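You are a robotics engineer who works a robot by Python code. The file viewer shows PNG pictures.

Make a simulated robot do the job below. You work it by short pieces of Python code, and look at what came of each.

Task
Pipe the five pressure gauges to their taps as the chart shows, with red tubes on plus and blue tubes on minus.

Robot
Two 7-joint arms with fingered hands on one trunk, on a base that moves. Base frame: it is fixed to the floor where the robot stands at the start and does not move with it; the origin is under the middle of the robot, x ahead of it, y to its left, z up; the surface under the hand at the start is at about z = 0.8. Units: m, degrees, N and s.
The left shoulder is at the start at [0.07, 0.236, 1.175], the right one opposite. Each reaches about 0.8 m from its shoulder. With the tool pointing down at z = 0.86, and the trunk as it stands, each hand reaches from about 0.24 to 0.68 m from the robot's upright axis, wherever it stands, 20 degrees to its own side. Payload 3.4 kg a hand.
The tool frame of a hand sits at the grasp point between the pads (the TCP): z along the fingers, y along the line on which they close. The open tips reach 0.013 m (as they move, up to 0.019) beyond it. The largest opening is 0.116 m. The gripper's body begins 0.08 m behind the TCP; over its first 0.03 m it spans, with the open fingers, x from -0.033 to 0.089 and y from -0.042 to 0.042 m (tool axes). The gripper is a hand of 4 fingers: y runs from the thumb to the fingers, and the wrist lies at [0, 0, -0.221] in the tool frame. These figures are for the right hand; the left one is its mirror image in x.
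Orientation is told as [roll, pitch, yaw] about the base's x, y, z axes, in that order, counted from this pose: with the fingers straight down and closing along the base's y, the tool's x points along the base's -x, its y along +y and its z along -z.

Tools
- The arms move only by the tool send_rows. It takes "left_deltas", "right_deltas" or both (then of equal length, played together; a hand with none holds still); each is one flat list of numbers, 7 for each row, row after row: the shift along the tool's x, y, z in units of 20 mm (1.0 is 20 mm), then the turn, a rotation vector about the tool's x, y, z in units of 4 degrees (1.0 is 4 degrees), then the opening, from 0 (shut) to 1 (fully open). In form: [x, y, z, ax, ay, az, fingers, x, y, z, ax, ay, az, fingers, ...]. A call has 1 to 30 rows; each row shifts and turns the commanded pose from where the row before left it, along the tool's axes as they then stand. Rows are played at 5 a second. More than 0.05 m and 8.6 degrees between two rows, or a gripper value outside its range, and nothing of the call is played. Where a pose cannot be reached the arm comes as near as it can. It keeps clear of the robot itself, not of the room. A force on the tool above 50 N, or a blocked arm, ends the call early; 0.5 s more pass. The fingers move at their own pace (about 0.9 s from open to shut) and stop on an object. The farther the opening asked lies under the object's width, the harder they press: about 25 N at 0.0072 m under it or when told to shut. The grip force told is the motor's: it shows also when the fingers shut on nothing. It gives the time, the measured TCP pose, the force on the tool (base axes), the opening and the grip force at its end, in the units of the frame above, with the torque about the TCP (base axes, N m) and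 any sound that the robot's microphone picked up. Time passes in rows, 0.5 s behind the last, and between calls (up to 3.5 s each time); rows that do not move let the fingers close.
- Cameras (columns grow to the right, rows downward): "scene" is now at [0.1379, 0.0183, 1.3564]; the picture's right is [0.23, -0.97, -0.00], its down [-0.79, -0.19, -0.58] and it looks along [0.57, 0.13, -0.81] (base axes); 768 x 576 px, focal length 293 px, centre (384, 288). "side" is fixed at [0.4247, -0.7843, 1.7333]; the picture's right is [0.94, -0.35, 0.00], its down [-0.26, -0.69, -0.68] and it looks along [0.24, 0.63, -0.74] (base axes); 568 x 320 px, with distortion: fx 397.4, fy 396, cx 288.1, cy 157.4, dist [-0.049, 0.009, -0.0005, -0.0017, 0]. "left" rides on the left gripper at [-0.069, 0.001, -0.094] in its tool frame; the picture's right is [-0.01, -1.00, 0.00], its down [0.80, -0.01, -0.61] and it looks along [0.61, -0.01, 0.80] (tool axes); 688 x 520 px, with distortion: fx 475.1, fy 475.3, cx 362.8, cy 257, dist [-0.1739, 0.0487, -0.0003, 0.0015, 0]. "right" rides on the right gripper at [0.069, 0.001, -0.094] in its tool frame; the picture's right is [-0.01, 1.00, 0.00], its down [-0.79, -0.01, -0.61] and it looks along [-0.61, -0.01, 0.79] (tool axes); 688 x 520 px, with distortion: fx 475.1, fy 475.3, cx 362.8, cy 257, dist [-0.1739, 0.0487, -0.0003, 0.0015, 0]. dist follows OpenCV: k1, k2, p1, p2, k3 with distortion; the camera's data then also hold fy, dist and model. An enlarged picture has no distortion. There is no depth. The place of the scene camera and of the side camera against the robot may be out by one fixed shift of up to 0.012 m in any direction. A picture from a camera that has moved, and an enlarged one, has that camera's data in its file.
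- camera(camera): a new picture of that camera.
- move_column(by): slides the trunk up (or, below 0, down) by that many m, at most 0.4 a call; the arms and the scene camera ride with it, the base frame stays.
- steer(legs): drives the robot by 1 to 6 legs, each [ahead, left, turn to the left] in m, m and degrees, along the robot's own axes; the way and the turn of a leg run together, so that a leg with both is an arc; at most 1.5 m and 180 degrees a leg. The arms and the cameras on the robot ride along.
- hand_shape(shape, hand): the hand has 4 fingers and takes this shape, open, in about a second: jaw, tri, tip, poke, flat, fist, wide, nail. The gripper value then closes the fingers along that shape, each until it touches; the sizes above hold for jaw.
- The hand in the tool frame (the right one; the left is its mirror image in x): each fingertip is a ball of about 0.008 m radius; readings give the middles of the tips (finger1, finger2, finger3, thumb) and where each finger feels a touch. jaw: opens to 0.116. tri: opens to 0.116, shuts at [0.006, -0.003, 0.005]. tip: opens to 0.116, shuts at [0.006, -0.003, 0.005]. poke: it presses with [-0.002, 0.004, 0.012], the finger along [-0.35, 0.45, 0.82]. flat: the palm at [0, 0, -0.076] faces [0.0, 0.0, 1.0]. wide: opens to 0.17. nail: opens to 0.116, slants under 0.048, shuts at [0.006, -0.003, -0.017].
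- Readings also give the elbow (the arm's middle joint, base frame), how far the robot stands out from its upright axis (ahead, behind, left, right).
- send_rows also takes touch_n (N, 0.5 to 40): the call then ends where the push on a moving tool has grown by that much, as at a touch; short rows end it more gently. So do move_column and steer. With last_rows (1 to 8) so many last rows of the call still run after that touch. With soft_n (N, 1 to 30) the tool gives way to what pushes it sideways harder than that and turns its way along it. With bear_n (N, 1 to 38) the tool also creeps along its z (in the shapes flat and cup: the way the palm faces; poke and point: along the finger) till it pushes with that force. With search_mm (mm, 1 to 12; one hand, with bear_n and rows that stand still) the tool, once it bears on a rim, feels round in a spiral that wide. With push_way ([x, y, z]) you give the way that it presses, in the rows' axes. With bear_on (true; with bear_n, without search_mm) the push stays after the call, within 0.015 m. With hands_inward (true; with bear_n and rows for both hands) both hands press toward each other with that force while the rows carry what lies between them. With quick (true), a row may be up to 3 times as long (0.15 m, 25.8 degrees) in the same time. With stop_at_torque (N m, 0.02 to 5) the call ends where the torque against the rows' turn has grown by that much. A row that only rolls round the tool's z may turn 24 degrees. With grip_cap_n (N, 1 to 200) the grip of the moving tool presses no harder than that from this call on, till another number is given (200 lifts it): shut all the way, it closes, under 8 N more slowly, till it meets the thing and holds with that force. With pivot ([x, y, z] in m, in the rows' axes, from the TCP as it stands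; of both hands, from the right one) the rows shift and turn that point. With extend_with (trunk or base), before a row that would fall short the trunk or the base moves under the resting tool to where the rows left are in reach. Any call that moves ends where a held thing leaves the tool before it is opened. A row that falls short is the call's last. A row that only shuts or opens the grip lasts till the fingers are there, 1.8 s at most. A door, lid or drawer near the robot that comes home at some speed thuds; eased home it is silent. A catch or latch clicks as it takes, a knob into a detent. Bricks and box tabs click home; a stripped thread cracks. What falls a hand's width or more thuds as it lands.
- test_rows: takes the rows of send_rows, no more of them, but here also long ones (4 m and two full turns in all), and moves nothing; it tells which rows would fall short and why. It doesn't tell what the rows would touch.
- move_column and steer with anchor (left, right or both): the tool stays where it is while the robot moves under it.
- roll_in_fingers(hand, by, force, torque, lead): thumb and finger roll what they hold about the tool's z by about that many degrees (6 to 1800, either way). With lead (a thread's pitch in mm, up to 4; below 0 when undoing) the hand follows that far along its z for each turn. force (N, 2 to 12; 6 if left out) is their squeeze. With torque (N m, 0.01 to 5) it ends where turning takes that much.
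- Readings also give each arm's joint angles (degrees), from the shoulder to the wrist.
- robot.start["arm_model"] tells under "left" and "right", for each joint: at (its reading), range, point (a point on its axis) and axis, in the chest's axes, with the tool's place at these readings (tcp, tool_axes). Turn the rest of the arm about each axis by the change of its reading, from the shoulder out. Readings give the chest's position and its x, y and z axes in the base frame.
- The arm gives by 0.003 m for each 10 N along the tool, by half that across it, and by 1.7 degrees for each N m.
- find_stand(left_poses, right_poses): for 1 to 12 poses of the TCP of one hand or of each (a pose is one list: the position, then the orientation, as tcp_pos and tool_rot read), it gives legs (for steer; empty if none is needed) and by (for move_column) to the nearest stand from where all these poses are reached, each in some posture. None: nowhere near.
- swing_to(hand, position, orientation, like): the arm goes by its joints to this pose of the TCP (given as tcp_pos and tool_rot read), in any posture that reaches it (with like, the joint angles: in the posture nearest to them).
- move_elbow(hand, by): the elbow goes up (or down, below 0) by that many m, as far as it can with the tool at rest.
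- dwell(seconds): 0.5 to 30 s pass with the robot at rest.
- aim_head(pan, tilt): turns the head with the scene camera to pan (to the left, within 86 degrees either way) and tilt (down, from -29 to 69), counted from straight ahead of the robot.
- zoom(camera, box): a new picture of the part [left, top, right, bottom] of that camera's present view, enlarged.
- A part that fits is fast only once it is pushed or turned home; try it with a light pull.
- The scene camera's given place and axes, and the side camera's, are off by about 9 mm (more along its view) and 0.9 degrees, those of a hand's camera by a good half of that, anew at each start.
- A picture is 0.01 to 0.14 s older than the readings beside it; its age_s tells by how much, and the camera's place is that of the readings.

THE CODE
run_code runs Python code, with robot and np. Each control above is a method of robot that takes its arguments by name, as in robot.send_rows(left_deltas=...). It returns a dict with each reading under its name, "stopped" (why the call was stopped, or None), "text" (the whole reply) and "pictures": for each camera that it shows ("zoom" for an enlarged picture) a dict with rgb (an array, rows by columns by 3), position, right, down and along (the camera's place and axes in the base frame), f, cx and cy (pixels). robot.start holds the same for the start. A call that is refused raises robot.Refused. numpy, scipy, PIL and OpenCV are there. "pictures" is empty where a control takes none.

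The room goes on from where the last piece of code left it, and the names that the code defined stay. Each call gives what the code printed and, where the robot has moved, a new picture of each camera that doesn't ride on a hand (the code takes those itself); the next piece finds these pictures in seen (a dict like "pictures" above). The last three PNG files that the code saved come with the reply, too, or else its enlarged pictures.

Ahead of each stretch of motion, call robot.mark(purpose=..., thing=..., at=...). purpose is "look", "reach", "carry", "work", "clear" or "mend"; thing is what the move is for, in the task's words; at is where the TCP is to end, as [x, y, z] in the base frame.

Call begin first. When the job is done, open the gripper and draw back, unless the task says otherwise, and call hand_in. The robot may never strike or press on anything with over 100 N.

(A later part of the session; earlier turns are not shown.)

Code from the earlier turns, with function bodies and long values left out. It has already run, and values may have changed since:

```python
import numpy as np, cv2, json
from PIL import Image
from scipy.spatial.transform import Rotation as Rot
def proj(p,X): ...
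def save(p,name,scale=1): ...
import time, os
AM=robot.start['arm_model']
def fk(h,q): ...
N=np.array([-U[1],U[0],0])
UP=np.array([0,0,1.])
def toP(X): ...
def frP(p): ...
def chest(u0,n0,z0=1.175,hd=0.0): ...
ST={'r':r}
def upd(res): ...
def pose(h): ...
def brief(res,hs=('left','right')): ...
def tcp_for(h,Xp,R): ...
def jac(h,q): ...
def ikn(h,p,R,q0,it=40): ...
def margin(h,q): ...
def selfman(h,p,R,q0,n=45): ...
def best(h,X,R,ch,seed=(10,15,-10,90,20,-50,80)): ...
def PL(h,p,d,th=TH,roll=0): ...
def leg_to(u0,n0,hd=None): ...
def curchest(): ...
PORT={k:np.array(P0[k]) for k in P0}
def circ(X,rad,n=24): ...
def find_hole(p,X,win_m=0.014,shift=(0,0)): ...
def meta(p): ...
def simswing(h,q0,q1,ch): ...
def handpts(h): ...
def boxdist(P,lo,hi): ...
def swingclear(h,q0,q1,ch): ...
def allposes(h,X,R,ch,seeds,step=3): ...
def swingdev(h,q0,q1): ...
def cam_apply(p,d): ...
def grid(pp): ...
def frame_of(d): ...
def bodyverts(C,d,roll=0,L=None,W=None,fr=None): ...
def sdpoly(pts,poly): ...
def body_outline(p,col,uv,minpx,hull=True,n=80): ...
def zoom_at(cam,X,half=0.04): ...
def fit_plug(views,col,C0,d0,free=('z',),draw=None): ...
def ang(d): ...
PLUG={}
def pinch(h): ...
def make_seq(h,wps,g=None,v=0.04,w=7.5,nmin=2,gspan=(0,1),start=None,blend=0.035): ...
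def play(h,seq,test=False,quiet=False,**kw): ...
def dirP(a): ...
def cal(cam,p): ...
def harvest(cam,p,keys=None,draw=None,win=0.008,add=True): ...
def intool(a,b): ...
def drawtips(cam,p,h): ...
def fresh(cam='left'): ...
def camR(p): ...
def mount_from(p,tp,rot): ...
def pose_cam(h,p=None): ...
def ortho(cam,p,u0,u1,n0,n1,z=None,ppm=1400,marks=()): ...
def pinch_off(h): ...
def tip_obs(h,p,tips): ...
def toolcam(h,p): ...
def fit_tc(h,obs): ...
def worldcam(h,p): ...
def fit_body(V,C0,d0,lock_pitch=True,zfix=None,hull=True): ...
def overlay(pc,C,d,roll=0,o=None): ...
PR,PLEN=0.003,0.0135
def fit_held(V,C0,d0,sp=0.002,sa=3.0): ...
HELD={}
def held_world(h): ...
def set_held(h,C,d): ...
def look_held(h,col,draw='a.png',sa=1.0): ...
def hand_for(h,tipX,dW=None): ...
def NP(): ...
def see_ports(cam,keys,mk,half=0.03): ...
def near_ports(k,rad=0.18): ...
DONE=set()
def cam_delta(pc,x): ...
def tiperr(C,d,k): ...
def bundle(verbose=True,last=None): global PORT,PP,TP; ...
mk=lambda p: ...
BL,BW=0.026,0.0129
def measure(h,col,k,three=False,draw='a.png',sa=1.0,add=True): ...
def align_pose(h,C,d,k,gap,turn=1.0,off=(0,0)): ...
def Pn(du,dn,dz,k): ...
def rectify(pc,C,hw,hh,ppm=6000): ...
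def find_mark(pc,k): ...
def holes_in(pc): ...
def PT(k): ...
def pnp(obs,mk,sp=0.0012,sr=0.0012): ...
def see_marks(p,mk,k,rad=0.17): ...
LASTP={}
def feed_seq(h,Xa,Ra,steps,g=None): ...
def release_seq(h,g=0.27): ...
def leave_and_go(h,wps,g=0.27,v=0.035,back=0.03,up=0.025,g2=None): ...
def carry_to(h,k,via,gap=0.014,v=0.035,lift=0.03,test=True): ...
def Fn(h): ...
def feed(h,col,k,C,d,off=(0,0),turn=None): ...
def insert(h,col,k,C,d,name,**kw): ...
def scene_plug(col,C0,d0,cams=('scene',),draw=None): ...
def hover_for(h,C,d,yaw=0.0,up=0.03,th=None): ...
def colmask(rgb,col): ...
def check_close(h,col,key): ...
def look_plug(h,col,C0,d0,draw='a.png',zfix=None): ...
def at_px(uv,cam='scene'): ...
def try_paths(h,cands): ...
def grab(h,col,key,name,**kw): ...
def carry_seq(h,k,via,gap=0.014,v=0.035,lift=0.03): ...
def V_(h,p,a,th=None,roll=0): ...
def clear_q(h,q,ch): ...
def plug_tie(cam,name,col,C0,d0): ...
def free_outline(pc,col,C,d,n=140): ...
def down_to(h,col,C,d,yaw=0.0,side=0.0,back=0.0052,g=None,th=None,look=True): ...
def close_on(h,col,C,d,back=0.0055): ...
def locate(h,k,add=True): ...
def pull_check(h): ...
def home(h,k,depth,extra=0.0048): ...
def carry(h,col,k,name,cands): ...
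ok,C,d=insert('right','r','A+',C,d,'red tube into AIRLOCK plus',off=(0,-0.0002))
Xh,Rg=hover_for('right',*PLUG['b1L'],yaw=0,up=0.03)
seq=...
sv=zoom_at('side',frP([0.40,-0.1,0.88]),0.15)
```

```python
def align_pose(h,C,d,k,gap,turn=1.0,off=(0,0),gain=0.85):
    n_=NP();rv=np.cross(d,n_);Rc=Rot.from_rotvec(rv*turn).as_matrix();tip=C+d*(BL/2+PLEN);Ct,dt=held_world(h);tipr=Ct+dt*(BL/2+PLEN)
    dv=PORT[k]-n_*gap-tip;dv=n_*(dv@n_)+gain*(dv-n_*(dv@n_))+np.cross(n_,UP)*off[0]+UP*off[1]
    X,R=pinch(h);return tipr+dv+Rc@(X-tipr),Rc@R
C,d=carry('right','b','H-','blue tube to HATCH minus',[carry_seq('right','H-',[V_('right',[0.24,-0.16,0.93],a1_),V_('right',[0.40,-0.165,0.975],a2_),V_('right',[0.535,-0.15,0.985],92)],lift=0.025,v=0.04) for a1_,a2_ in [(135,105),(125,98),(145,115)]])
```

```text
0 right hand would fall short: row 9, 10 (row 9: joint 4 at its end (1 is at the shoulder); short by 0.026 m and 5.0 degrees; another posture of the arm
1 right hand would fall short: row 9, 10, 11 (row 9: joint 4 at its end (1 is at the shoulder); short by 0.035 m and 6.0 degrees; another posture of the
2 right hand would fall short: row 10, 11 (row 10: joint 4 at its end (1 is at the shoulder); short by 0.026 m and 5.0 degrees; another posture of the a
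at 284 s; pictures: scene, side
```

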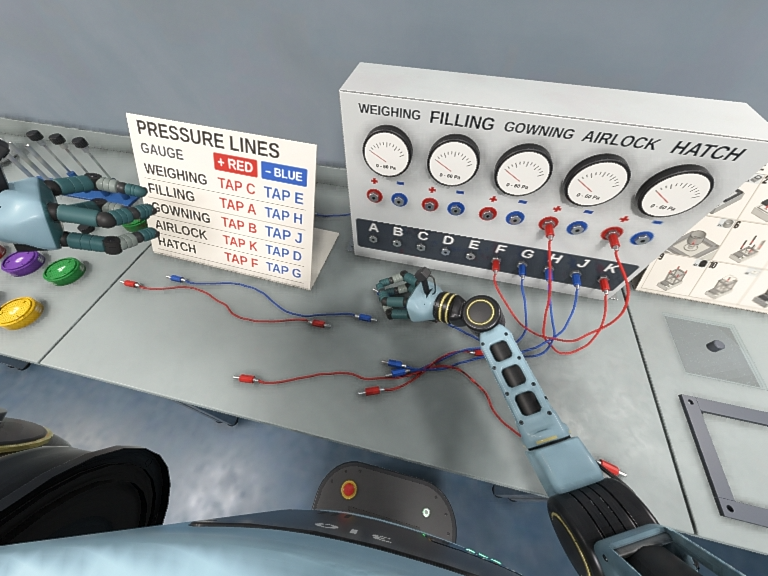

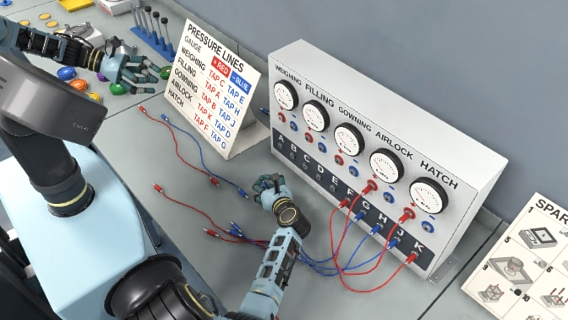

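```python
C,d=carry('right','b','H-','blue tube to HATCH minus',[carry_seq('right','H-',[V_('right',[0.24,-0.15,0.92],a1_),V_('right',[0.42,n_,0.975],a2_),V_('right',[0.54,n2_,0.99],a3_)],lift=0.025,v=0.04) for a1_,a2_,a3_,n_,n2_ in [(145,130,108,-0.145,-0.13),(150,140,115,-0.14,-0.125),(150,140,120,-0.13,-0.115)]])
```

```text
path 0 17 rows
t 290.0 stopped: None
right P [ 0.5405 -0.0511  1.0106] rot [1.2, 70.2, -156.5] F [ 0.4  0.1 -0.1] w 0.0146 gf 24.8 q [0.2, 19.3, 13.2, 125.7, 23.6, -57.7, 89.9] elb [ 0.53 -0.52  0.92]
  > right_touch: [-, [-0.0177, 0.0072, 0.0021], [-0.0183, -0.0058, 0.0024], -]
  > right joints allow a turn about the tool's z of: [70.0, -340.0]
   err mm [ 0.  -1.6  2.7] deg [ 0.09 -0.41  0.01] pinch [ 0.5407 -0.0528  0.991 ] rows 17
[[0.0189, 0.004, -0.0016], [-0.0192, 0.0116, 0.0024], [-0.0191, -0.0104, 0.0012], [0.0197, -0.0066, 0.0002]]
 hand pnp [-0.   -0.01  0.02] [-0.89 -0.06  1.8 ] {'A-': 0.02, 'mH+': 0.05, 'mH-': 0.05}
 hand view: tip [ -0.4  -14.23   0.98] [0.66 0.13] roll 1.6 [0.04]
 held [-0.0172  0.0014  0.0083] [0.341 0.021 0.94 ]
at 292 s; pictures: scene, side, a.png, b.png
```

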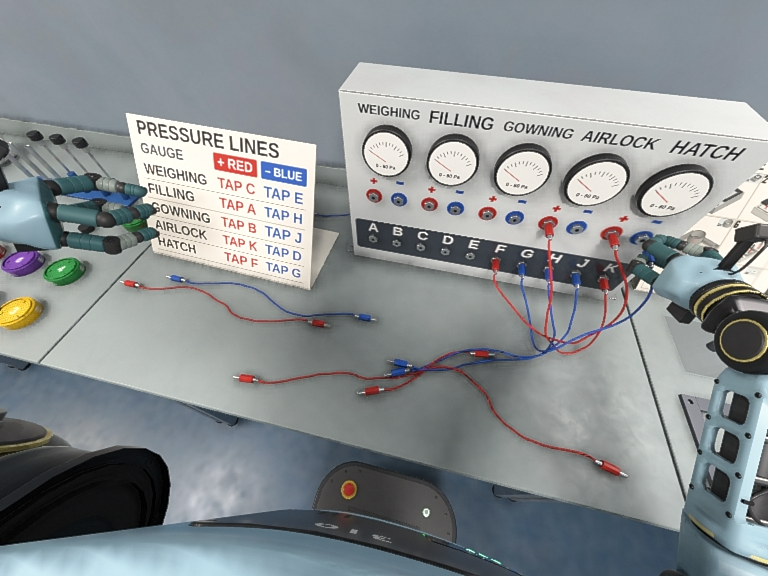

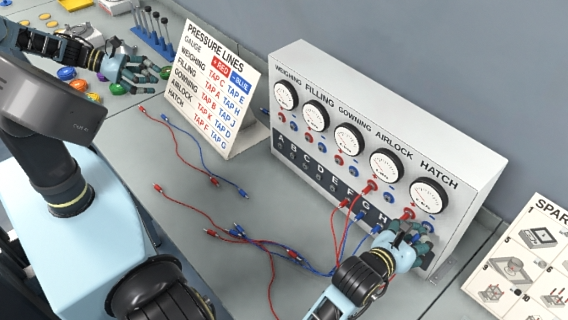

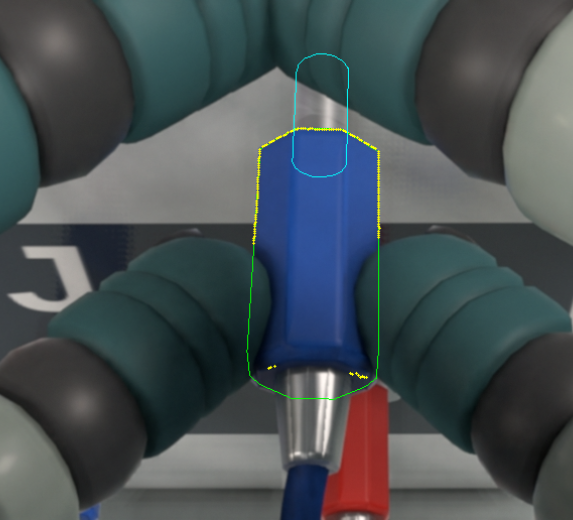

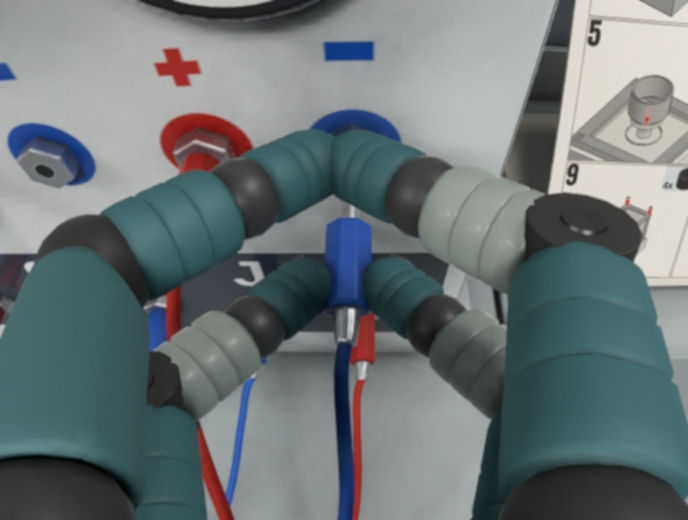

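```python
ok,C,d=insert('right','b','H-',C,d,'blue tube into HATCH minus')
```

```text
t 294.5 stopped: stopped in row 8 (right hand): the force on the tool changed by as much as was asked; the commanded pose now lies on the row's line, as far along as the tool got
right P [ 0.5406 -0.0363  1.0087] rot [1.2, 70.1, -156.4] F [ 0.1 -1.7 -0.5] w 0.0146 gf 25.2 q [3.2, 19.3, 11.9, 122.4, 23.2, -57.3, 89.5] elb [ 0.54 -0.51  0.92]
  > right_touch: [-, [-0.0173, 0.007, 0.0014], [-0.0184, -0.0069, 0.0017], -]
  > right joints allow a turn about the tool's z of: [70.0, -340.0]
  > stopped in row 8 (right hand): the force on the tool changed by as much as was asked; the commanded pose now lies on the row's line, as far along as the tool got
   err mm [-0.1 -3.7 -1.1] deg [-0.1 -0.   0.1] pinch [ 0.5408 -0.038   0.9891] rows 8
 hand pnp [ 0.01 -0.01  0.01] [-0.19 -0.42  0.19] {'A-': 0.01, 'mH+': 0.04, 'mH-': 0.02}
 hand view: tip [ 0.14 -0.16  0.81] [-0.1   0.61] roll 1.6 [0.04]
 held [-0.0173  0.0014  0.0082] [0.35  0.009 0.937]
NOT IN
at 295 s; pictures: scene, side, a.png
```

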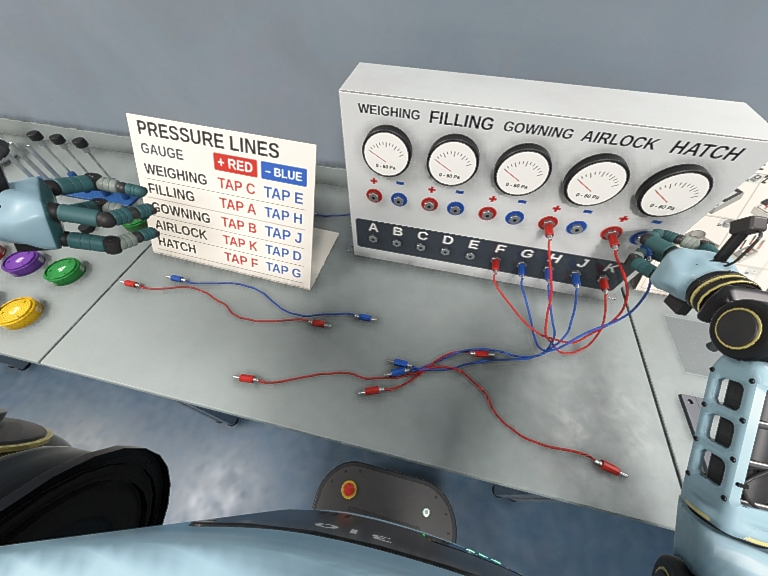

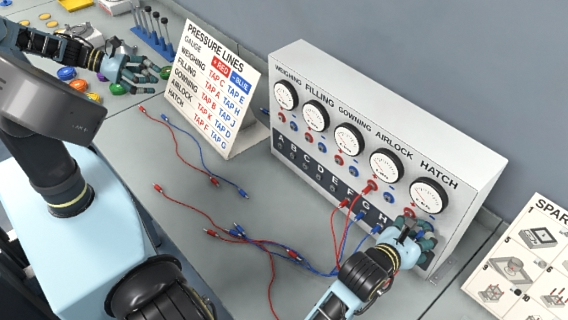

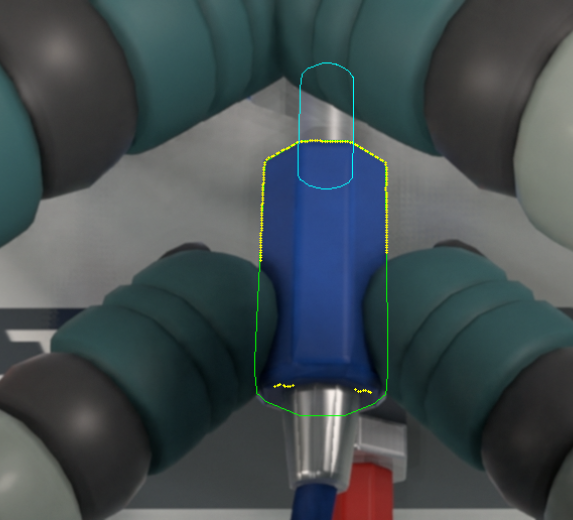

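```python
X,R=pinch('right')
r=play('right',feed_seq('right',X-UP*0.0007,R,[0.0,0.0012,0.0025,0.004,0.005]),touch_n=6)
C,d=measure('right','b','H-',three=False,add=False,sa=2);e,a=tiperr(C,d,'H-')
if e[1]>2 and abs(e[0])<1.5 and abs(e[2])<2.5: ok=home('right','H-',e[1])
```

```text
t 298.7 stopped: stopped in row 5 (right hand): the force on the tool changed by as much as was asked; the commanded pose now lies on the row's line, as far along as the tool got
right P [ 0.5402 -0.0359  1.0084] rot [1.2, 70.1, -156.5] F [ 1.  -3.7 -0.3] w 0.0147 gf 25.0 q [3.3, 19.2, 11.8, 122.2, 23.0, -57.4, 89.5] elb [ 0.54 -0.5   0.92]
  > right_touch: [-, [-0.0178, 0.006, 0.002], [-0.0181, -0.0065, 0.0013], -]
  > right joints allow a turn about the tool's z of: [70.0, -340.0]
  > stopped in row 5 (right hand): the force on the tool changed by as much as was asked; the commanded pose now lies on the row's line, as far along as the tool got
   err mm [-0.4 -4.6  0.4] deg [-0.   0.  -0.1] pinch [ 0.5404 -0.0377  0.9888] rows 5
 hand pnp [-0.   -0.   -0.02] [-0.15 -0.28  0.  ] {'A-': 0.01, 'mH+': 0.05, 'mH-': 0.04}
 hand view: tip [ 0.04 -0.19  0.78] [0.27 1.02] roll 2.2 [0.04]
 held [-0.0173  0.0014  0.0081] [0.357 0.015 0.934]
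at 299 s; pictures: scene, side, a.png
```

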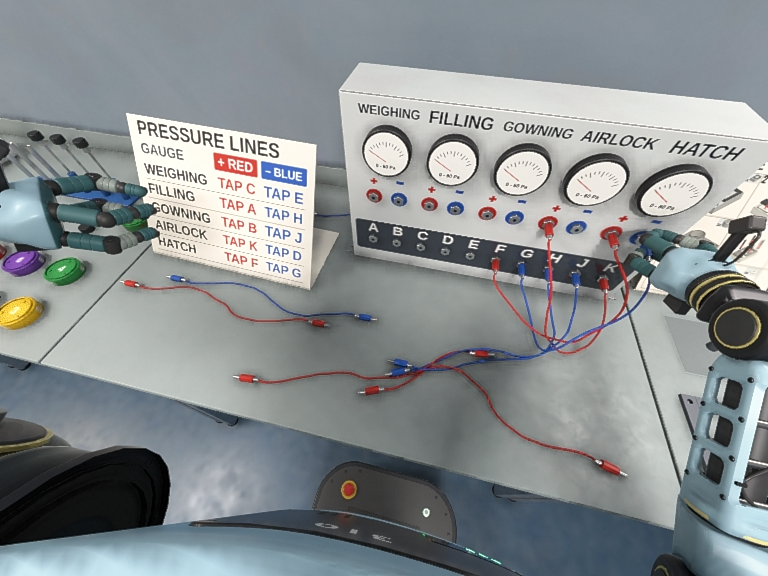

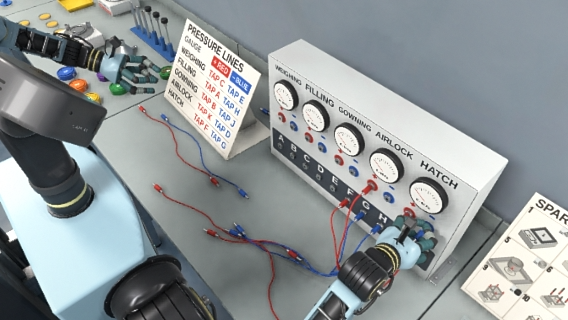

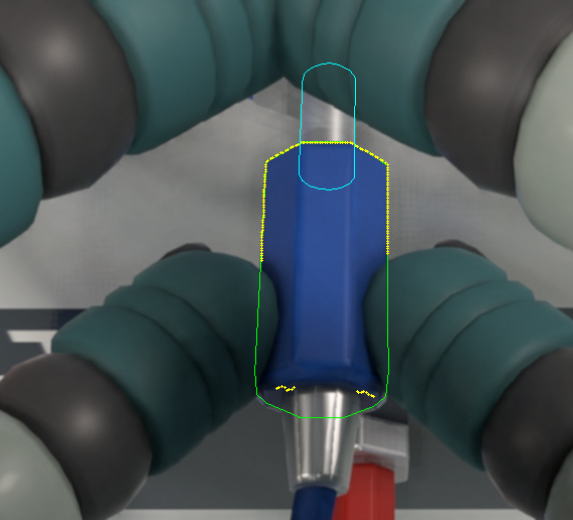

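```python
def fixed_cam(cam,k,C0):
    mk=lambda p:cal(cam,p);ob=see_ports(cam,[j for j in near_ports(k,0.3) if j!=k],mk)
    om=see_marks(zoom_at(cam,PORT[k]+UP*0.02,0.075),mk,k,0.13);al=ob+om
    if len(al)<2: return None
    x,e=pnp(al,mk)
    while len(al)>2 and max(e.values())>0.35:
        w=max(e,key=e.get);al=[o for o in al if o[0]!=w];x,e=pnp(al,mk)
    return cam_apply(cal(cam,zoom_at(cam,C0,0.026)),x)
def measure(h,col,k,three=False,draw='a.png',sa=1.0,add=True):
    xh=locate(h,k,add=add);C0,d0=held_world(h);pw=worldcam(h,zoom_at(h,C0,0.026));pc=cam_apply(pw,xh);Rd,td=cam_delta(pw,xh);C0=Rd@C0+td;d0=Rd@d0;pcs=[pc]
    if three: pcs+=[q for q in (fixed_cam(cam,k,C0) for cam in ('side','scene')) if q]
    V=[(pc,free_outline(pc,col,C0,d0),pc['f']/((C0-pc['position'])@pc['along']),w) for pc,w in zip(pcs,(1,0.5,0.5))];V=[v for v in V if v[1] is not None]
    C,d,ro,e=fit_held(V[:1],C0,d0,sp=0.005,sa=sa);print(' hand view: tip',*[a.round(2) for a in tiperr(C,d,k)],'roll',round(ro,1),e)
    if len(V)>1:
        C,d,ro,e=fit_held(V,C,d,sp=0.005,sa=max(sa,2));print(' all views: tip',*[a.round(2) for a in tiperr(C,d,k)],'roll',round(ro,1),e)
    set_held(h,Rd.T@(C-td),Rd.T@d);print(' held',HELD[h][0].round(4),HELD[h][1].round(3));ST['V']=V
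    if draw: save(np.hstack([cv2.resize(overlay(pc,C,d,ro,o),(int(pc['rgb'].shape[1]*520/pc['rgb'].shape[0]),520))[:,60:-60] for pc,o,s,w in V]),draw)
    return C,d
C,d=measure('right','b','H-',three=True,add=False,sa=8)
p=zoom_at('scene',PORT['H-']-N*0.012,0.02);save(p,'b.png');p=zoom_at('side',PORT['H-']-N*0.012,0.02);save(p,'c.png',1.5)
```

```text
hand pnp [ 0.   -0.01 -0.  ] [-0.15 -0.28  0.07] {'A-': 0.01, 'mH+': 0.05, 'mH-': 0.03}
 hand view: tip [-0.25  0.13 -3.84] [ -0.54 -10.12] roll 1.3 [0.11]
 all views: tip [-0.62 -0.87 -3.51] [ -1.17 -12.43] roll 5.9 [0.09, 0.27]
 held [-0.0155  0.0015  0.0073] [ 0.13  -0.013  0.991]
at 307 s; pictures: a.png, b.png, c.png
```

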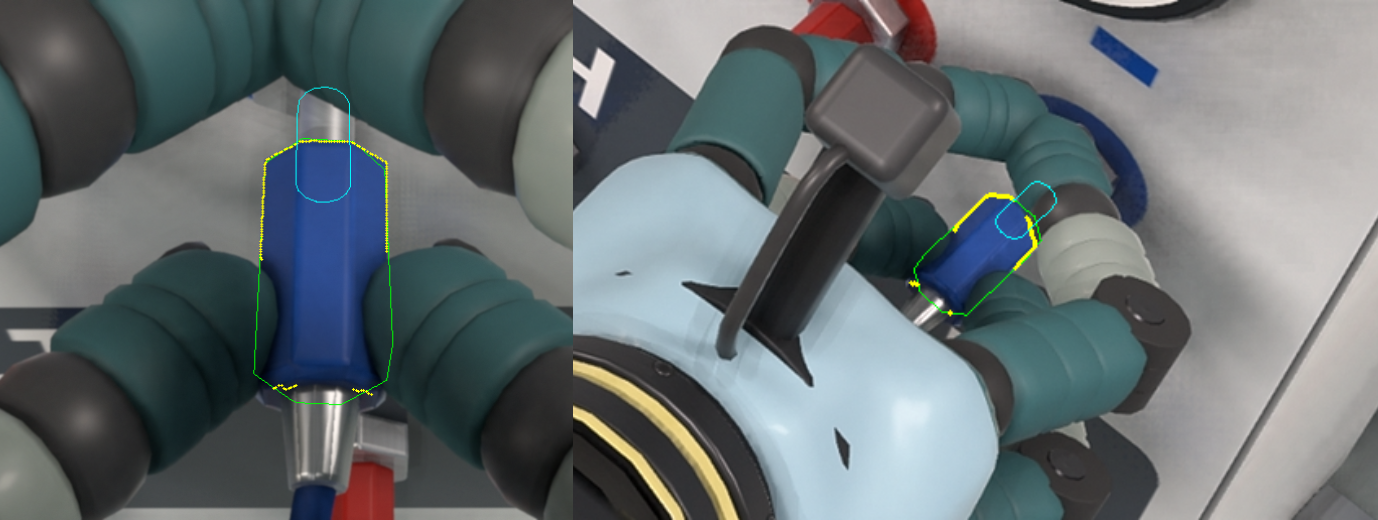

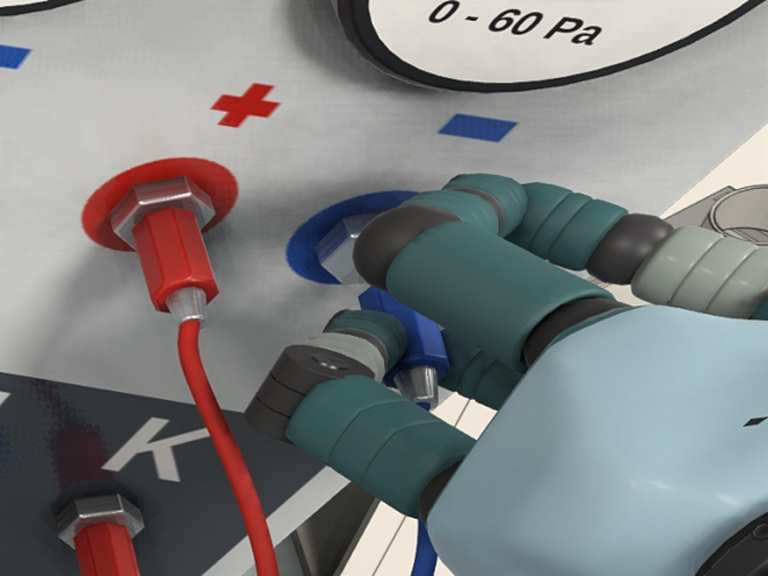

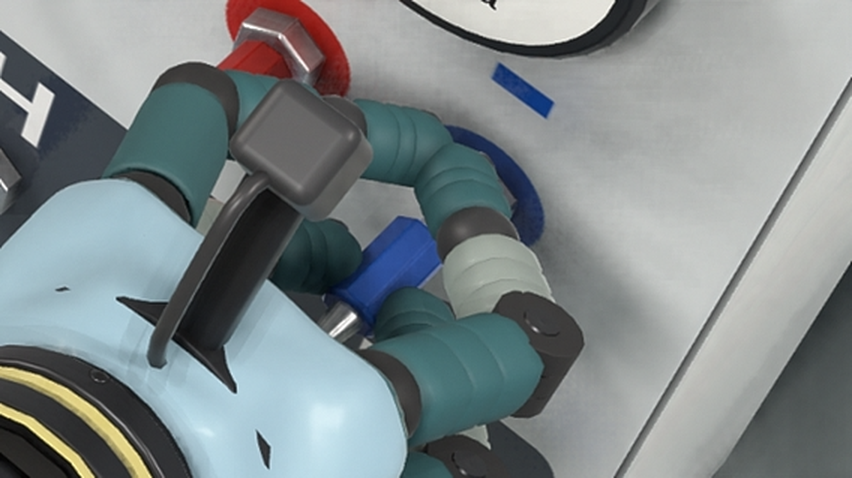

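```python
import glob
fs=sorted(glob.glob('*_zoom.png'),key=os.path.getmtime);print(len(fs),fs[-3:])
info=[]
for f_ in fs[-260:]:
    im=Image.open(f_)
    if im.size==(688,516) or im.size[0]==688: info.append((f_,im.info))
print(info[-1])
```

```text
0 []
Traceback (most recent call last):
  File "code102", line 8, in <module>
    print(info[-1])
          ~~~~^^^^
IndexError: list index out of range
at 307 s; pictures: none, as the robot has not moved
```

```python
HELD['right']=(np.array([-0.0173,0.0014,0.0081]),np.array([0.352,0.015,0.936]))
import inspect
```

```text
at 307 s; pictures: none, as the robot has not moved
```

```python
C0,d0=held_world('right')
save(zoom_at('right',PORT['H-']-NP()*0.008,0.022),'a.png')
save(zoom_at('side',PORT['H-']-NP()*0.008,0.05),'b.png')
save(zoom_at('scene',PORT['H-']-NP()*0.008,0.05),'c.png')
print(toP(PORT['H-']),toP(PORT['H+']))
print(tiperr(C0,d0,'H-'))
```

```text
[ 0.54148832 -0.00728473  0.9892051 ] [ 0.49149163 -0.00764314  0.9892051 ]
(array([ 0.18548776, -0.37877422,  0.5143469 ]), array([0.31898436, 0.71982355]))
at 309 s; pictures: a.png, b.png, c.png
```

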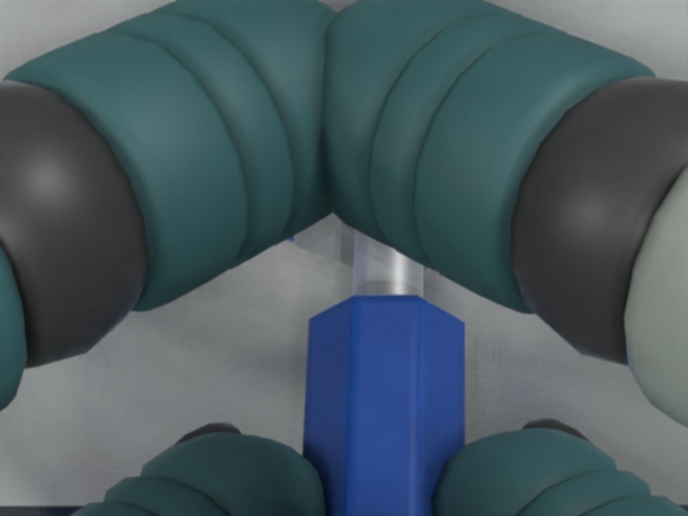

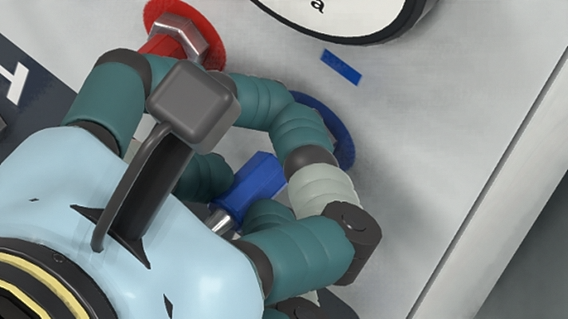

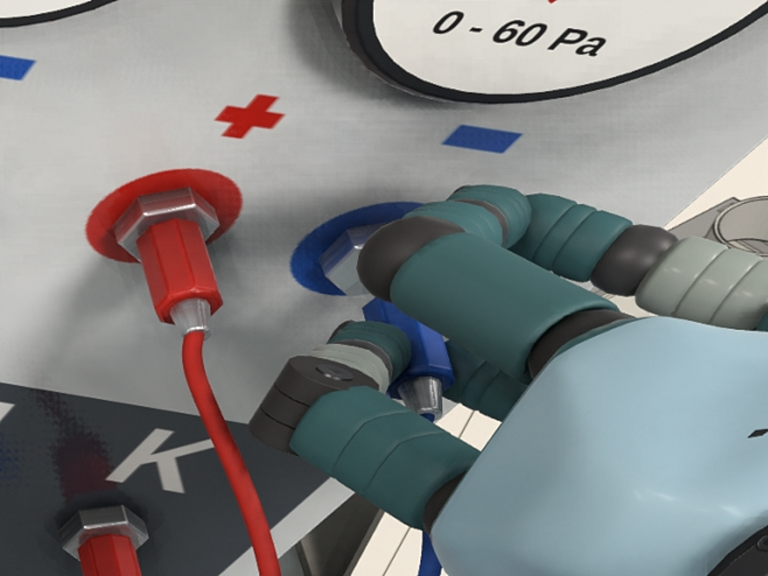

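```python
h='right';X,R=pinch(h);n_=NP()
robot.mark(purpose='mend',thing='blue tube from tap G into HATCH minus port',at=tcp_for(h,X+n_*0.004-UP*0.001,R).tolist())
seq=[(tcp_for(h,X-n_*0.0028-UP*0.0003,R),R,0.0),(tcp_for(h,X-n_*0.003-UP*0.0011,R),R,0.0)]+feed_seq(h,X-UP*0.0011,R,[-0.0015,0.0,0.0013,0.0027,0.0042],g=0.0)
res=play(h,seq,touch_n=7)
C,d=measure(h,'b','H-',three=False,add=False,sa=1.5)
```

```text
t 310.8 stopped: None
right P [ 0.5395 -0.0319  1.008 ] rot [1.2, 70.1, -156.5] F [ 0.3 -4.6 -0.3] w 0.0147 gf 25.1 q [4.0, 19.0, 11.4, 121.4, 22.7, -57.1, 89.4] elb [ 0.54 -0.5   0.92]
  > right_touch: [-, [-0.0185, 0.0077, 0.0016], [-0.019, -0.0057, 0.0026], -]
  > right joints allow a turn about the tool's z of: [70.0, -340.0]
   err mm [-0.6 -0.2  0.7] deg [0. 0. 0.] pinch [ 0.5397 -0.0337  0.9884] rows 7
 hand pnp [-0.01 -0.02  0.02] [0.03 0.24 0.53] {'A-': 0.02, 'mH+': 0.08, 'mH-': 0.02}
 hand view: tip [ 0.25  3.85 -1.1 ] [1.46 0.78] roll -0.4 [0.03]
 held [-0.0179  0.0016  0.0085] [0.353 0.035 0.935]
at 311 s; pictures: scene, side, a.png
```

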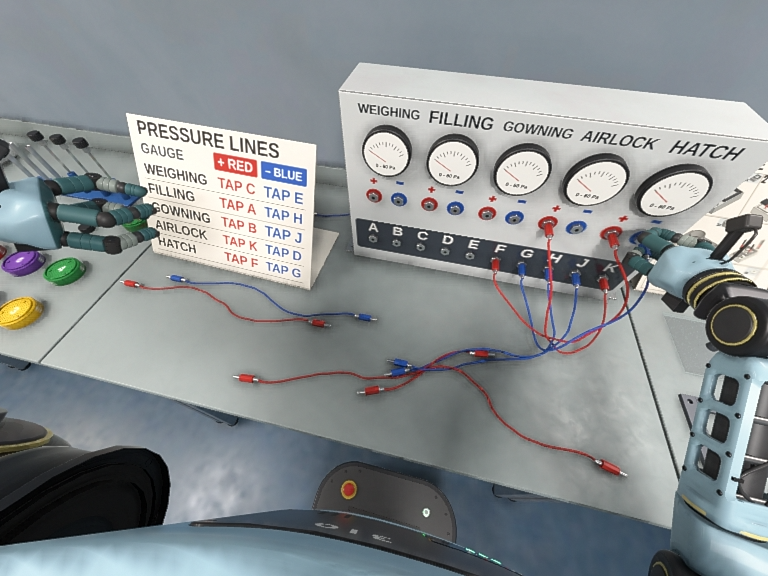

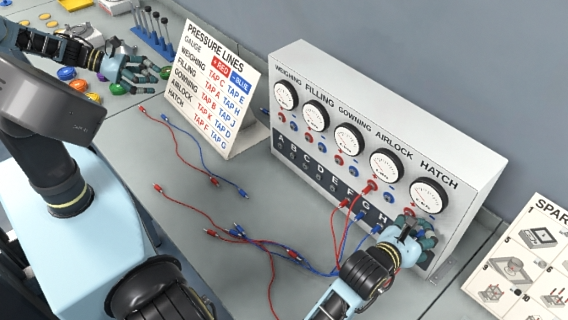

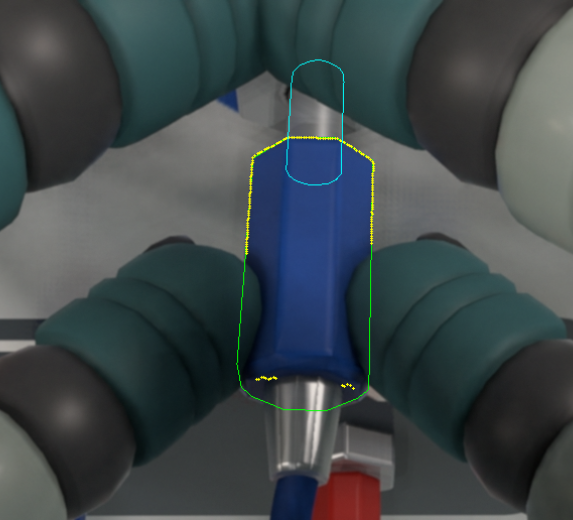

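```python
robot.mark(purpose='work',thing='blue tube from tap G into HATCH minus port',at=tcp_for('right',PORT['H-']-NP()*0.019,pose('right')[1]).tolist())
ok=home('right','H-',3.85);print(ok)
```

```text
t 313.5 stopped: None
right P [ 0.5414 -0.0216  1.0093] rot [1.3, 69.8, -156.4] F [ 0.6 -9.7 -0.5] w 0.0147 gf 24.4 q [6.8, 19.0, 10.3, 118.7, 22.3, -57.4, 89.3] elb [ 0.54 -0.49  0.93]
  > right_touch: [-, [-0.0179, 0.0064, 0.0025], [-0.0192, -0.0058, 0.0023], -]
  > right joints allow a turn about the tool's z of: [70.0, -340.0]
  > heard: snap
   err mm [ 2.  -4.1  1.3] deg [-0.3  -0.05  0.01] pinch [ 0.5416 -0.0234  0.9897] rows 7
t 314.3 stopped: None
right P [ 0.5392 -0.0235  1.0095] rot [1.4, 70.1, -156.3] F [1.6 1.8 2.2] w 0.015 gf 24.8 q [5.5, 18.8, 10.8, 119.8, 22.4, -56.7, 89.1] elb [ 0.53 -0.49  0.92]
  > right_touch: [-, [-0.0179, 0.0074, 0.0015], [-0.0185, -0.0064, 0.0022], -]
  > right joints allow a turn about the tool's z of: [70.0, -340.0]
   err mm [-2.3  6.8  0.2] deg [ 0.3  -0.02  0.01] pinch [ 0.5394 -0.0252  0.9899] rows 4
 pull 1.8 N, moved -1.8 mm
True
at 314 s; pictures: scene, side, c.png
```

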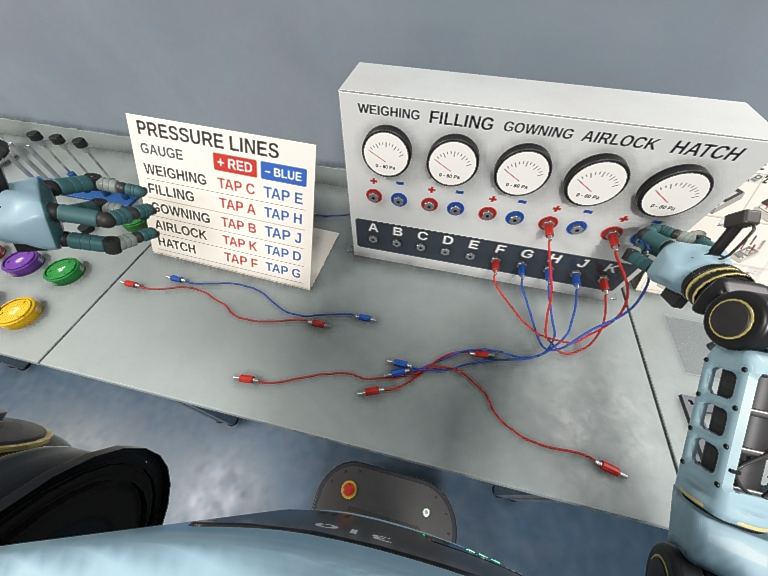

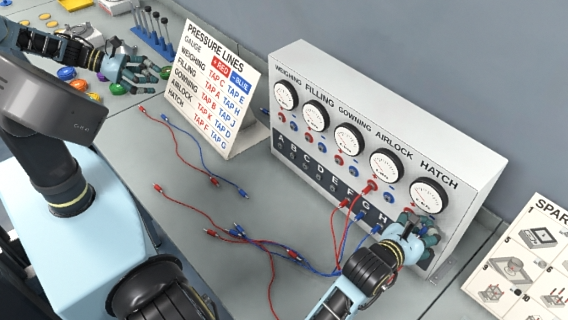

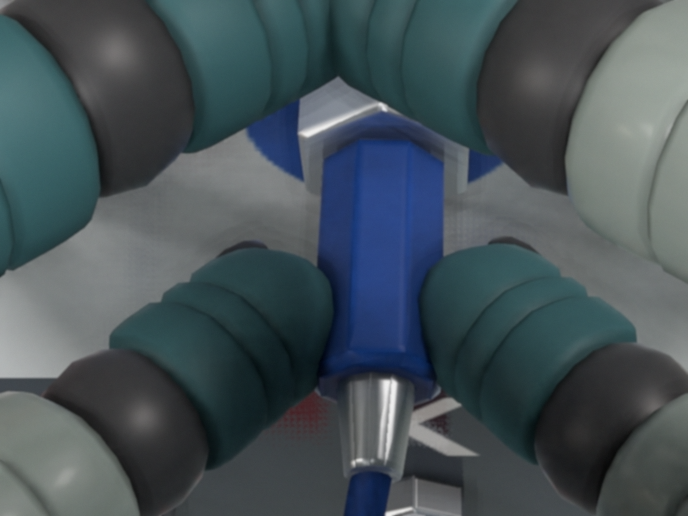

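```python
DONE.add('H-')
pz=zoom_at('scene',frP([0.24,-0.25,0.803]),0.14)
save(ortho('scene',pz,0.05,0.45,-0.38,-0.10,ppm=2600),'a.png')
ps=robot.camera(camera='scene')['pictures']['scene']
save(ortho('scene',ps,-0.55,0.65,-0.45,0.0,ppm=1000),'b.png')
save(zoom_at('side',frP([0.22,-0.25,0.803]),0.10),'c.png')
```

```text
at 318 s; pictures: a.png, b.png, c.png
```

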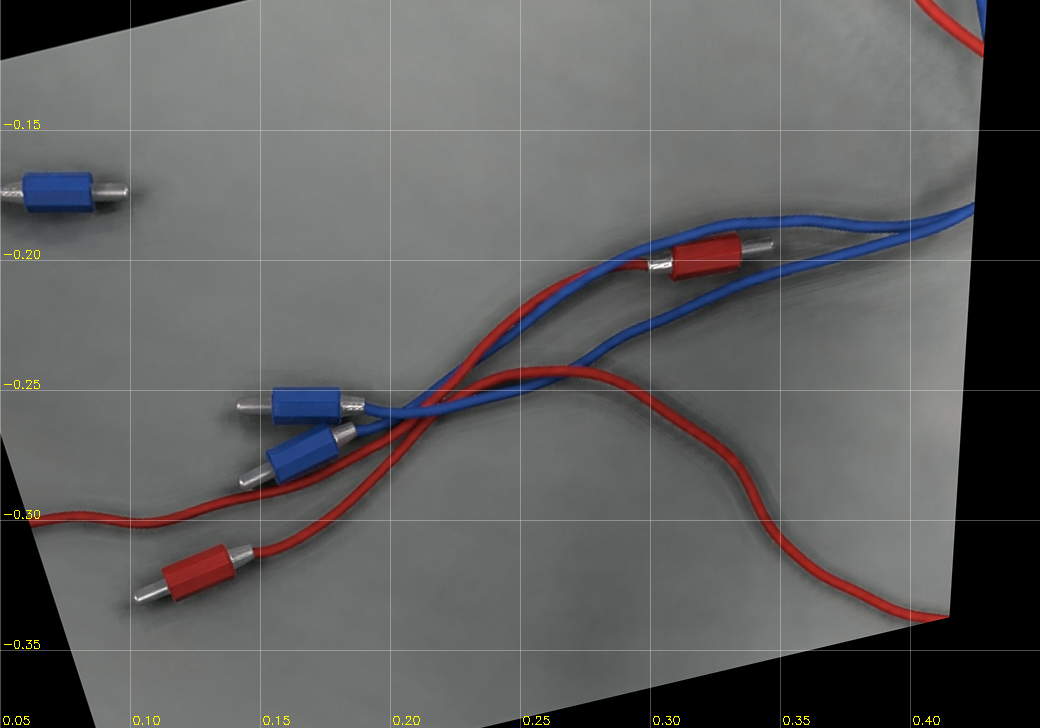

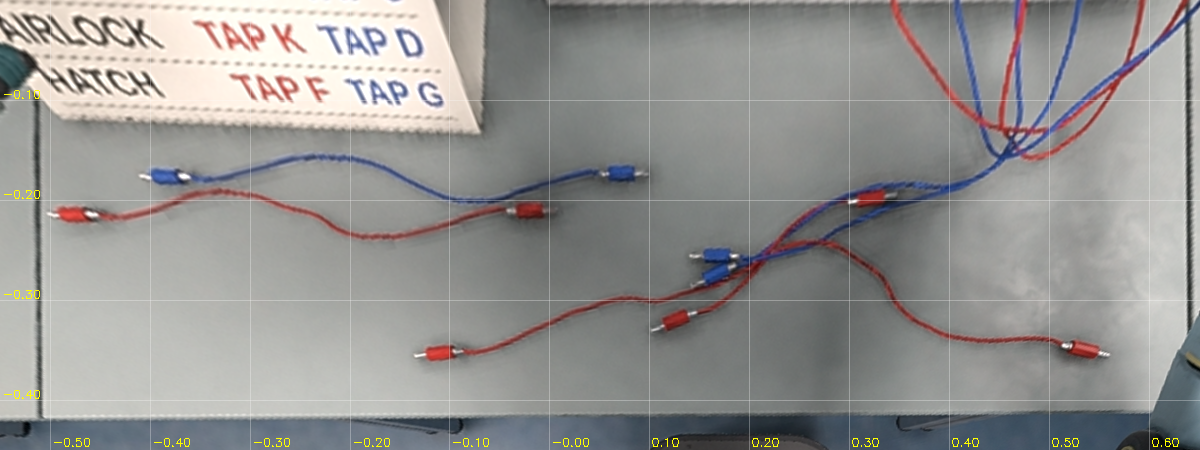

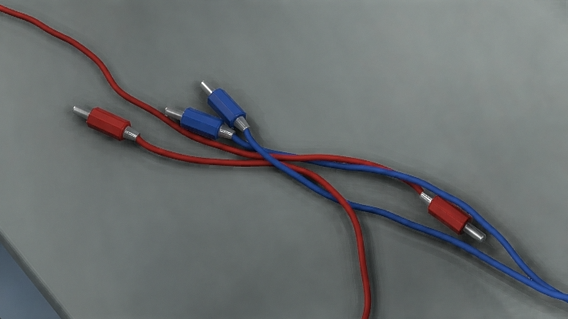

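```python
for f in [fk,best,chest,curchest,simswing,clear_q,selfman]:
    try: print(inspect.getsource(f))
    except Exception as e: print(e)
print(ST['r']['text'])
seqR=leave_and_go('right',[V_('right',[0.53,-0.14,1.01],105),V_('right',[0.49,-0.25,0.99],150)],g=0.21,back=0.042,up=0.018,g2=0.27)
print(len(seqR),play('right',seqR,test=True))
```

```text
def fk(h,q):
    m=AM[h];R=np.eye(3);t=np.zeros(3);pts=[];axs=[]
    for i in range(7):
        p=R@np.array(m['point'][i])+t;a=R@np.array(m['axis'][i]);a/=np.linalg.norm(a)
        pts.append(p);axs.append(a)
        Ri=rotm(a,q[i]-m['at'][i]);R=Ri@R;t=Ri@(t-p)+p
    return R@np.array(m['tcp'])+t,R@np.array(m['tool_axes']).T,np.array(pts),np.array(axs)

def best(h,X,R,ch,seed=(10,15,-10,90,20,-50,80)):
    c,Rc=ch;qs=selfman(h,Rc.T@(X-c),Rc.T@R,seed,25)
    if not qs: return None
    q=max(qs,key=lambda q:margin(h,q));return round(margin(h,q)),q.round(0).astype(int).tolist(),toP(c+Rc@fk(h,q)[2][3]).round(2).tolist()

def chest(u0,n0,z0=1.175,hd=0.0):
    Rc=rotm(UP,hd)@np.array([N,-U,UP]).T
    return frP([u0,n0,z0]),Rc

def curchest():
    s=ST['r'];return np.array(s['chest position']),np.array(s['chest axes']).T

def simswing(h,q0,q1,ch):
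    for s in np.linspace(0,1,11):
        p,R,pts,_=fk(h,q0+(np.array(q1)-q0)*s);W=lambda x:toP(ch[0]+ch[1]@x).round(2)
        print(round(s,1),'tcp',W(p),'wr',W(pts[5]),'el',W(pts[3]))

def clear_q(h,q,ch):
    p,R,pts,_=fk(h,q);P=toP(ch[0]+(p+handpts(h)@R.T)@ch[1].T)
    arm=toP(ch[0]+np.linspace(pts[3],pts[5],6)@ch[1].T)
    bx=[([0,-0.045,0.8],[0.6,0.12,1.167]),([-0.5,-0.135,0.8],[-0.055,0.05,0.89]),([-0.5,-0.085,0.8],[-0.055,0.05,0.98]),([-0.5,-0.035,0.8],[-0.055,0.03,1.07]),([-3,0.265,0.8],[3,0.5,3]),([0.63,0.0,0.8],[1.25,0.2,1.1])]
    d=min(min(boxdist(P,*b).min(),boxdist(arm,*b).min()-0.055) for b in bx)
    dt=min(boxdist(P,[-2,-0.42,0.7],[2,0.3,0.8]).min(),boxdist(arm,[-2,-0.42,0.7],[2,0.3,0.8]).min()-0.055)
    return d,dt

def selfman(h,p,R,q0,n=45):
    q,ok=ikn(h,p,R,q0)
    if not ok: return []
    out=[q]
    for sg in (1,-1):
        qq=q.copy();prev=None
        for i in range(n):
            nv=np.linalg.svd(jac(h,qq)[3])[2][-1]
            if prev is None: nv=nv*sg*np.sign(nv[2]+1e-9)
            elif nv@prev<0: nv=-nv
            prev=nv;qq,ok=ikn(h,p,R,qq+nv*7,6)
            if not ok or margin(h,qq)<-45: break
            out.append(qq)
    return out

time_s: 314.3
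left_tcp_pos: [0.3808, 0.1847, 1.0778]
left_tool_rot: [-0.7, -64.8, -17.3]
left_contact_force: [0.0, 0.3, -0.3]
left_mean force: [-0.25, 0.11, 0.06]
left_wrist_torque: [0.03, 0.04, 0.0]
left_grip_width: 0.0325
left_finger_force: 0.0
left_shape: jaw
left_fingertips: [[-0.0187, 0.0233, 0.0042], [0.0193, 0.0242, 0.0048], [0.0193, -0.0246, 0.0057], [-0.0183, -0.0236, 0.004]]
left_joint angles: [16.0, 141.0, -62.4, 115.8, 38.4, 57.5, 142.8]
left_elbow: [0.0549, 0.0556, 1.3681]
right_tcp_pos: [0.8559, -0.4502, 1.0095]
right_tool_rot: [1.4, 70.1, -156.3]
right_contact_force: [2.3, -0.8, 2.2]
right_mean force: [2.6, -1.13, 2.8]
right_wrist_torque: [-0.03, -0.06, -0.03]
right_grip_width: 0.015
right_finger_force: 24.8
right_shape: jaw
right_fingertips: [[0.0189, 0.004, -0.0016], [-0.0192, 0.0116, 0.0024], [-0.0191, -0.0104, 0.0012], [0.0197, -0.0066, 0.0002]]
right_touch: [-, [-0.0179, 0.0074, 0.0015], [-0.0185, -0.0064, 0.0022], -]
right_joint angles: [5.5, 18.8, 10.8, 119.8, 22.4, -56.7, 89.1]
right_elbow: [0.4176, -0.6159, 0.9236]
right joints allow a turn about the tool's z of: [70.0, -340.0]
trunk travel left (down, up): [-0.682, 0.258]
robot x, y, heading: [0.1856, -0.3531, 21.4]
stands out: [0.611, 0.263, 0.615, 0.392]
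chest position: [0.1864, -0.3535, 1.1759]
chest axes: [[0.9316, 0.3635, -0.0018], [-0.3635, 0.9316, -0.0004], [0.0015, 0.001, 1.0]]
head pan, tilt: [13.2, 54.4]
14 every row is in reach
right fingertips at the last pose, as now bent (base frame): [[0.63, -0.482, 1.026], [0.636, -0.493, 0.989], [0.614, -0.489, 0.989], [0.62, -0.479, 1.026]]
at 320 s; pictures: scene, side
```

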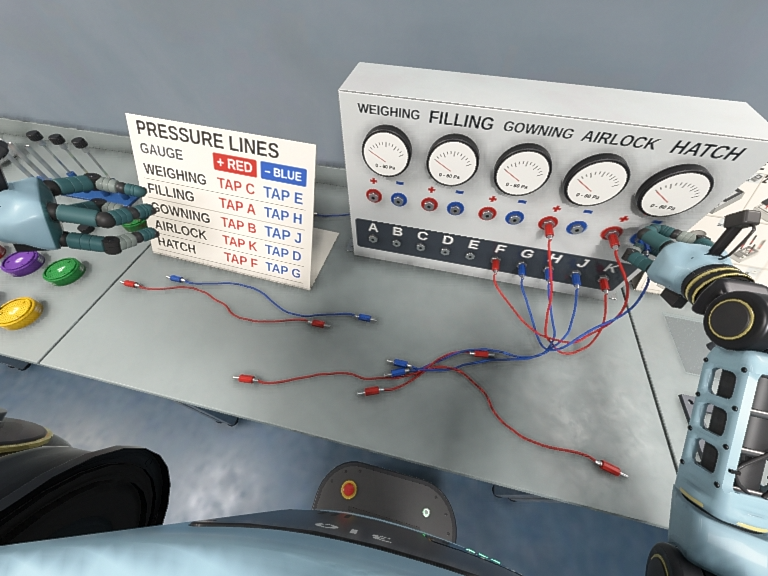

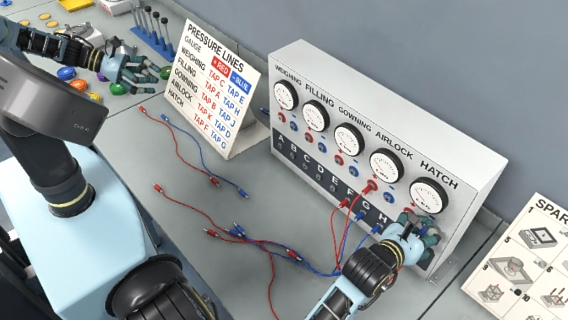

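```python
for h in ('left',):
    m=AM[h];print(np.round(m['point'],3));print(np.round(m['axis'],2));print(m['at'],m['range'],m['tcp'])
p,R,pts,_=fk('left',np.array(ST['r']['left_joint angles']))
print([round(float(np.linalg.norm(pts[i+1]-pts[i])),3) for i in range(6)],np.linalg.norm(p-pts[5]))
save(zoom_at('side',frP([-0.12,0.11,0.806]),0.12),'a.png')
save(zoom_at('scene',frP([-0.08,0.11,0.806]),0.16),'b.png')
save(robot.camera(camera='left')['pictures']['left'],'c.png')
```

```text
[[ 0.067  0.171  0.   ]
 [ 0.067  0.238 -0.   ]
 [ 0.131  0.232  0.052]
 [ 0.28   0.19   0.168]
 [ 0.354  0.15   0.224]
 [ 0.485  0.017  0.312]
 [ 0.485  0.016  0.257]]
[[ 0.   -1.    0.  ]
 [-0.63  0.    0.78]
 [-0.77  0.07 -0.63]
 [ 0.63  0.11 -0.77]
 [-0.63  0.64 -0.43]
 [ 0.71  0.7   0.  ]
 [-0.    0.    1.  ]]
[129.02, -3.96, -96.62, 36.49, -57.93, 115.1, -44.52] [[-66.0, 170.0], [-23.0, 147.0], [-147.0, 147.0], [2.0, 144.0], [-164.0, 164.0], [-115.0, 115.0], [-172.0, 172.0]] [0.4854, 0.016, 0.0908]
[0.067, 0.082, 0.194, 0.101, 0.206, 0.055] 0.2214025447205914
at 323 s; pictures: a.png, b.png, c.png
```

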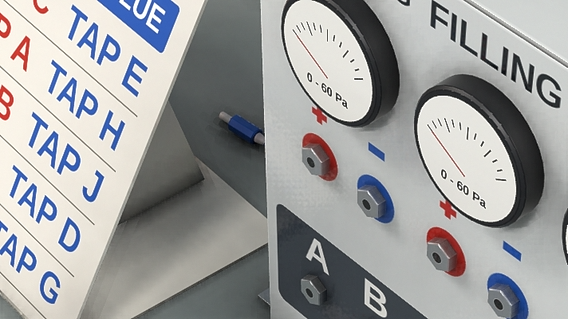

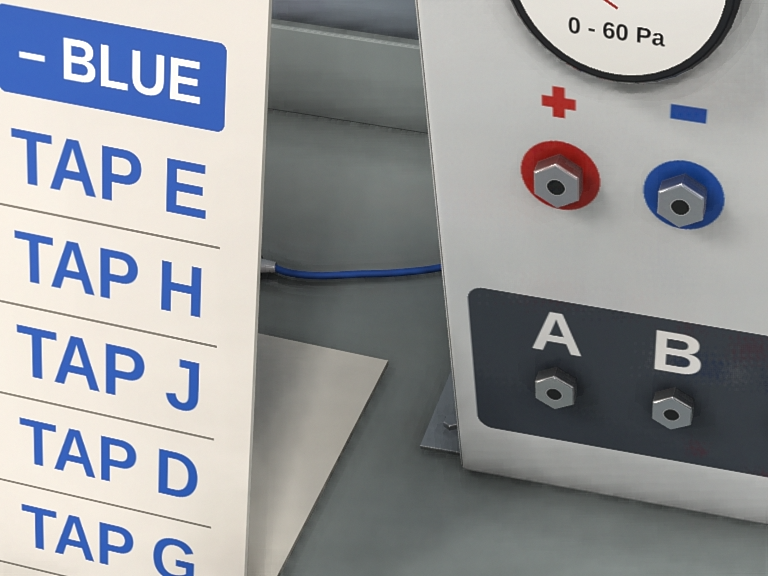

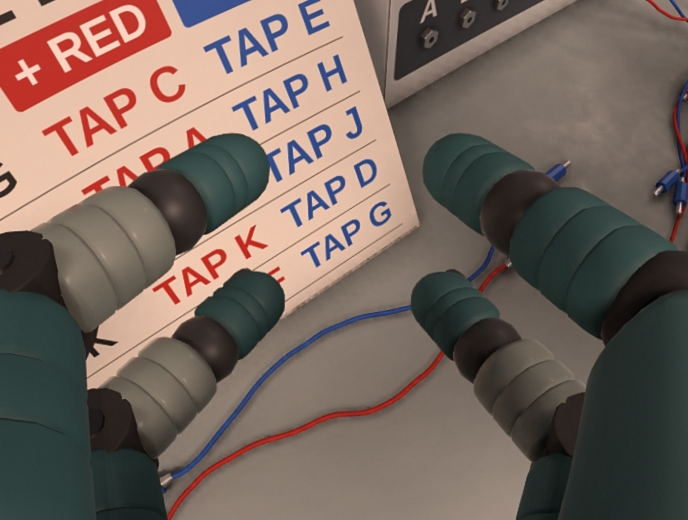

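```python
pa=cal('side',zoom_at('side',frP([-0.165,0.11,0.806]),0.05));save(pa,'a.png')
try:
    C5,d5=scene_plug('b',frP([-0.165,0.11,0.8064]),dirP(180),cams=('side',),draw='a.png')
except Exception as e: print(e)
TRc=frP([-0.06,0.022,1.065]);TLc=frP([-0.5,0.022,1.065])
zs={}
ims=[]
for cam in ('scene','side'):
    for nm,X in (('TR',TRc),('TL',TLc)):
        p=cal(cam,zoom_at(cam,X,0.05));zs[cam,nm]=p;im=p['rgb'].copy();c=proj(p,X);cv2.circle(im,(int(c[0]),int(c[1])),4,(0,255,0),1);print(cam,nm,c,im.shape);ims.append(im)
save(np.hstack(ims[:2]),'b.png');save(np.hstack(ims[2:]),'c.png')
```

```text
seen [-0.166   0.1098  0.8064] -174.4 rms 0.84
scene TR [383.90056734 288.04629604] (576, 768, 3)
scene TL [383.89267971 288.02692503] (576, 768, 3)
side TR [284.33785108 159.90864573] (319, 568, 3)
side TL [285.28609171 122.84473468] (319, 568, 3)
at 325 s; pictures: a.png, b.png, c.png
```

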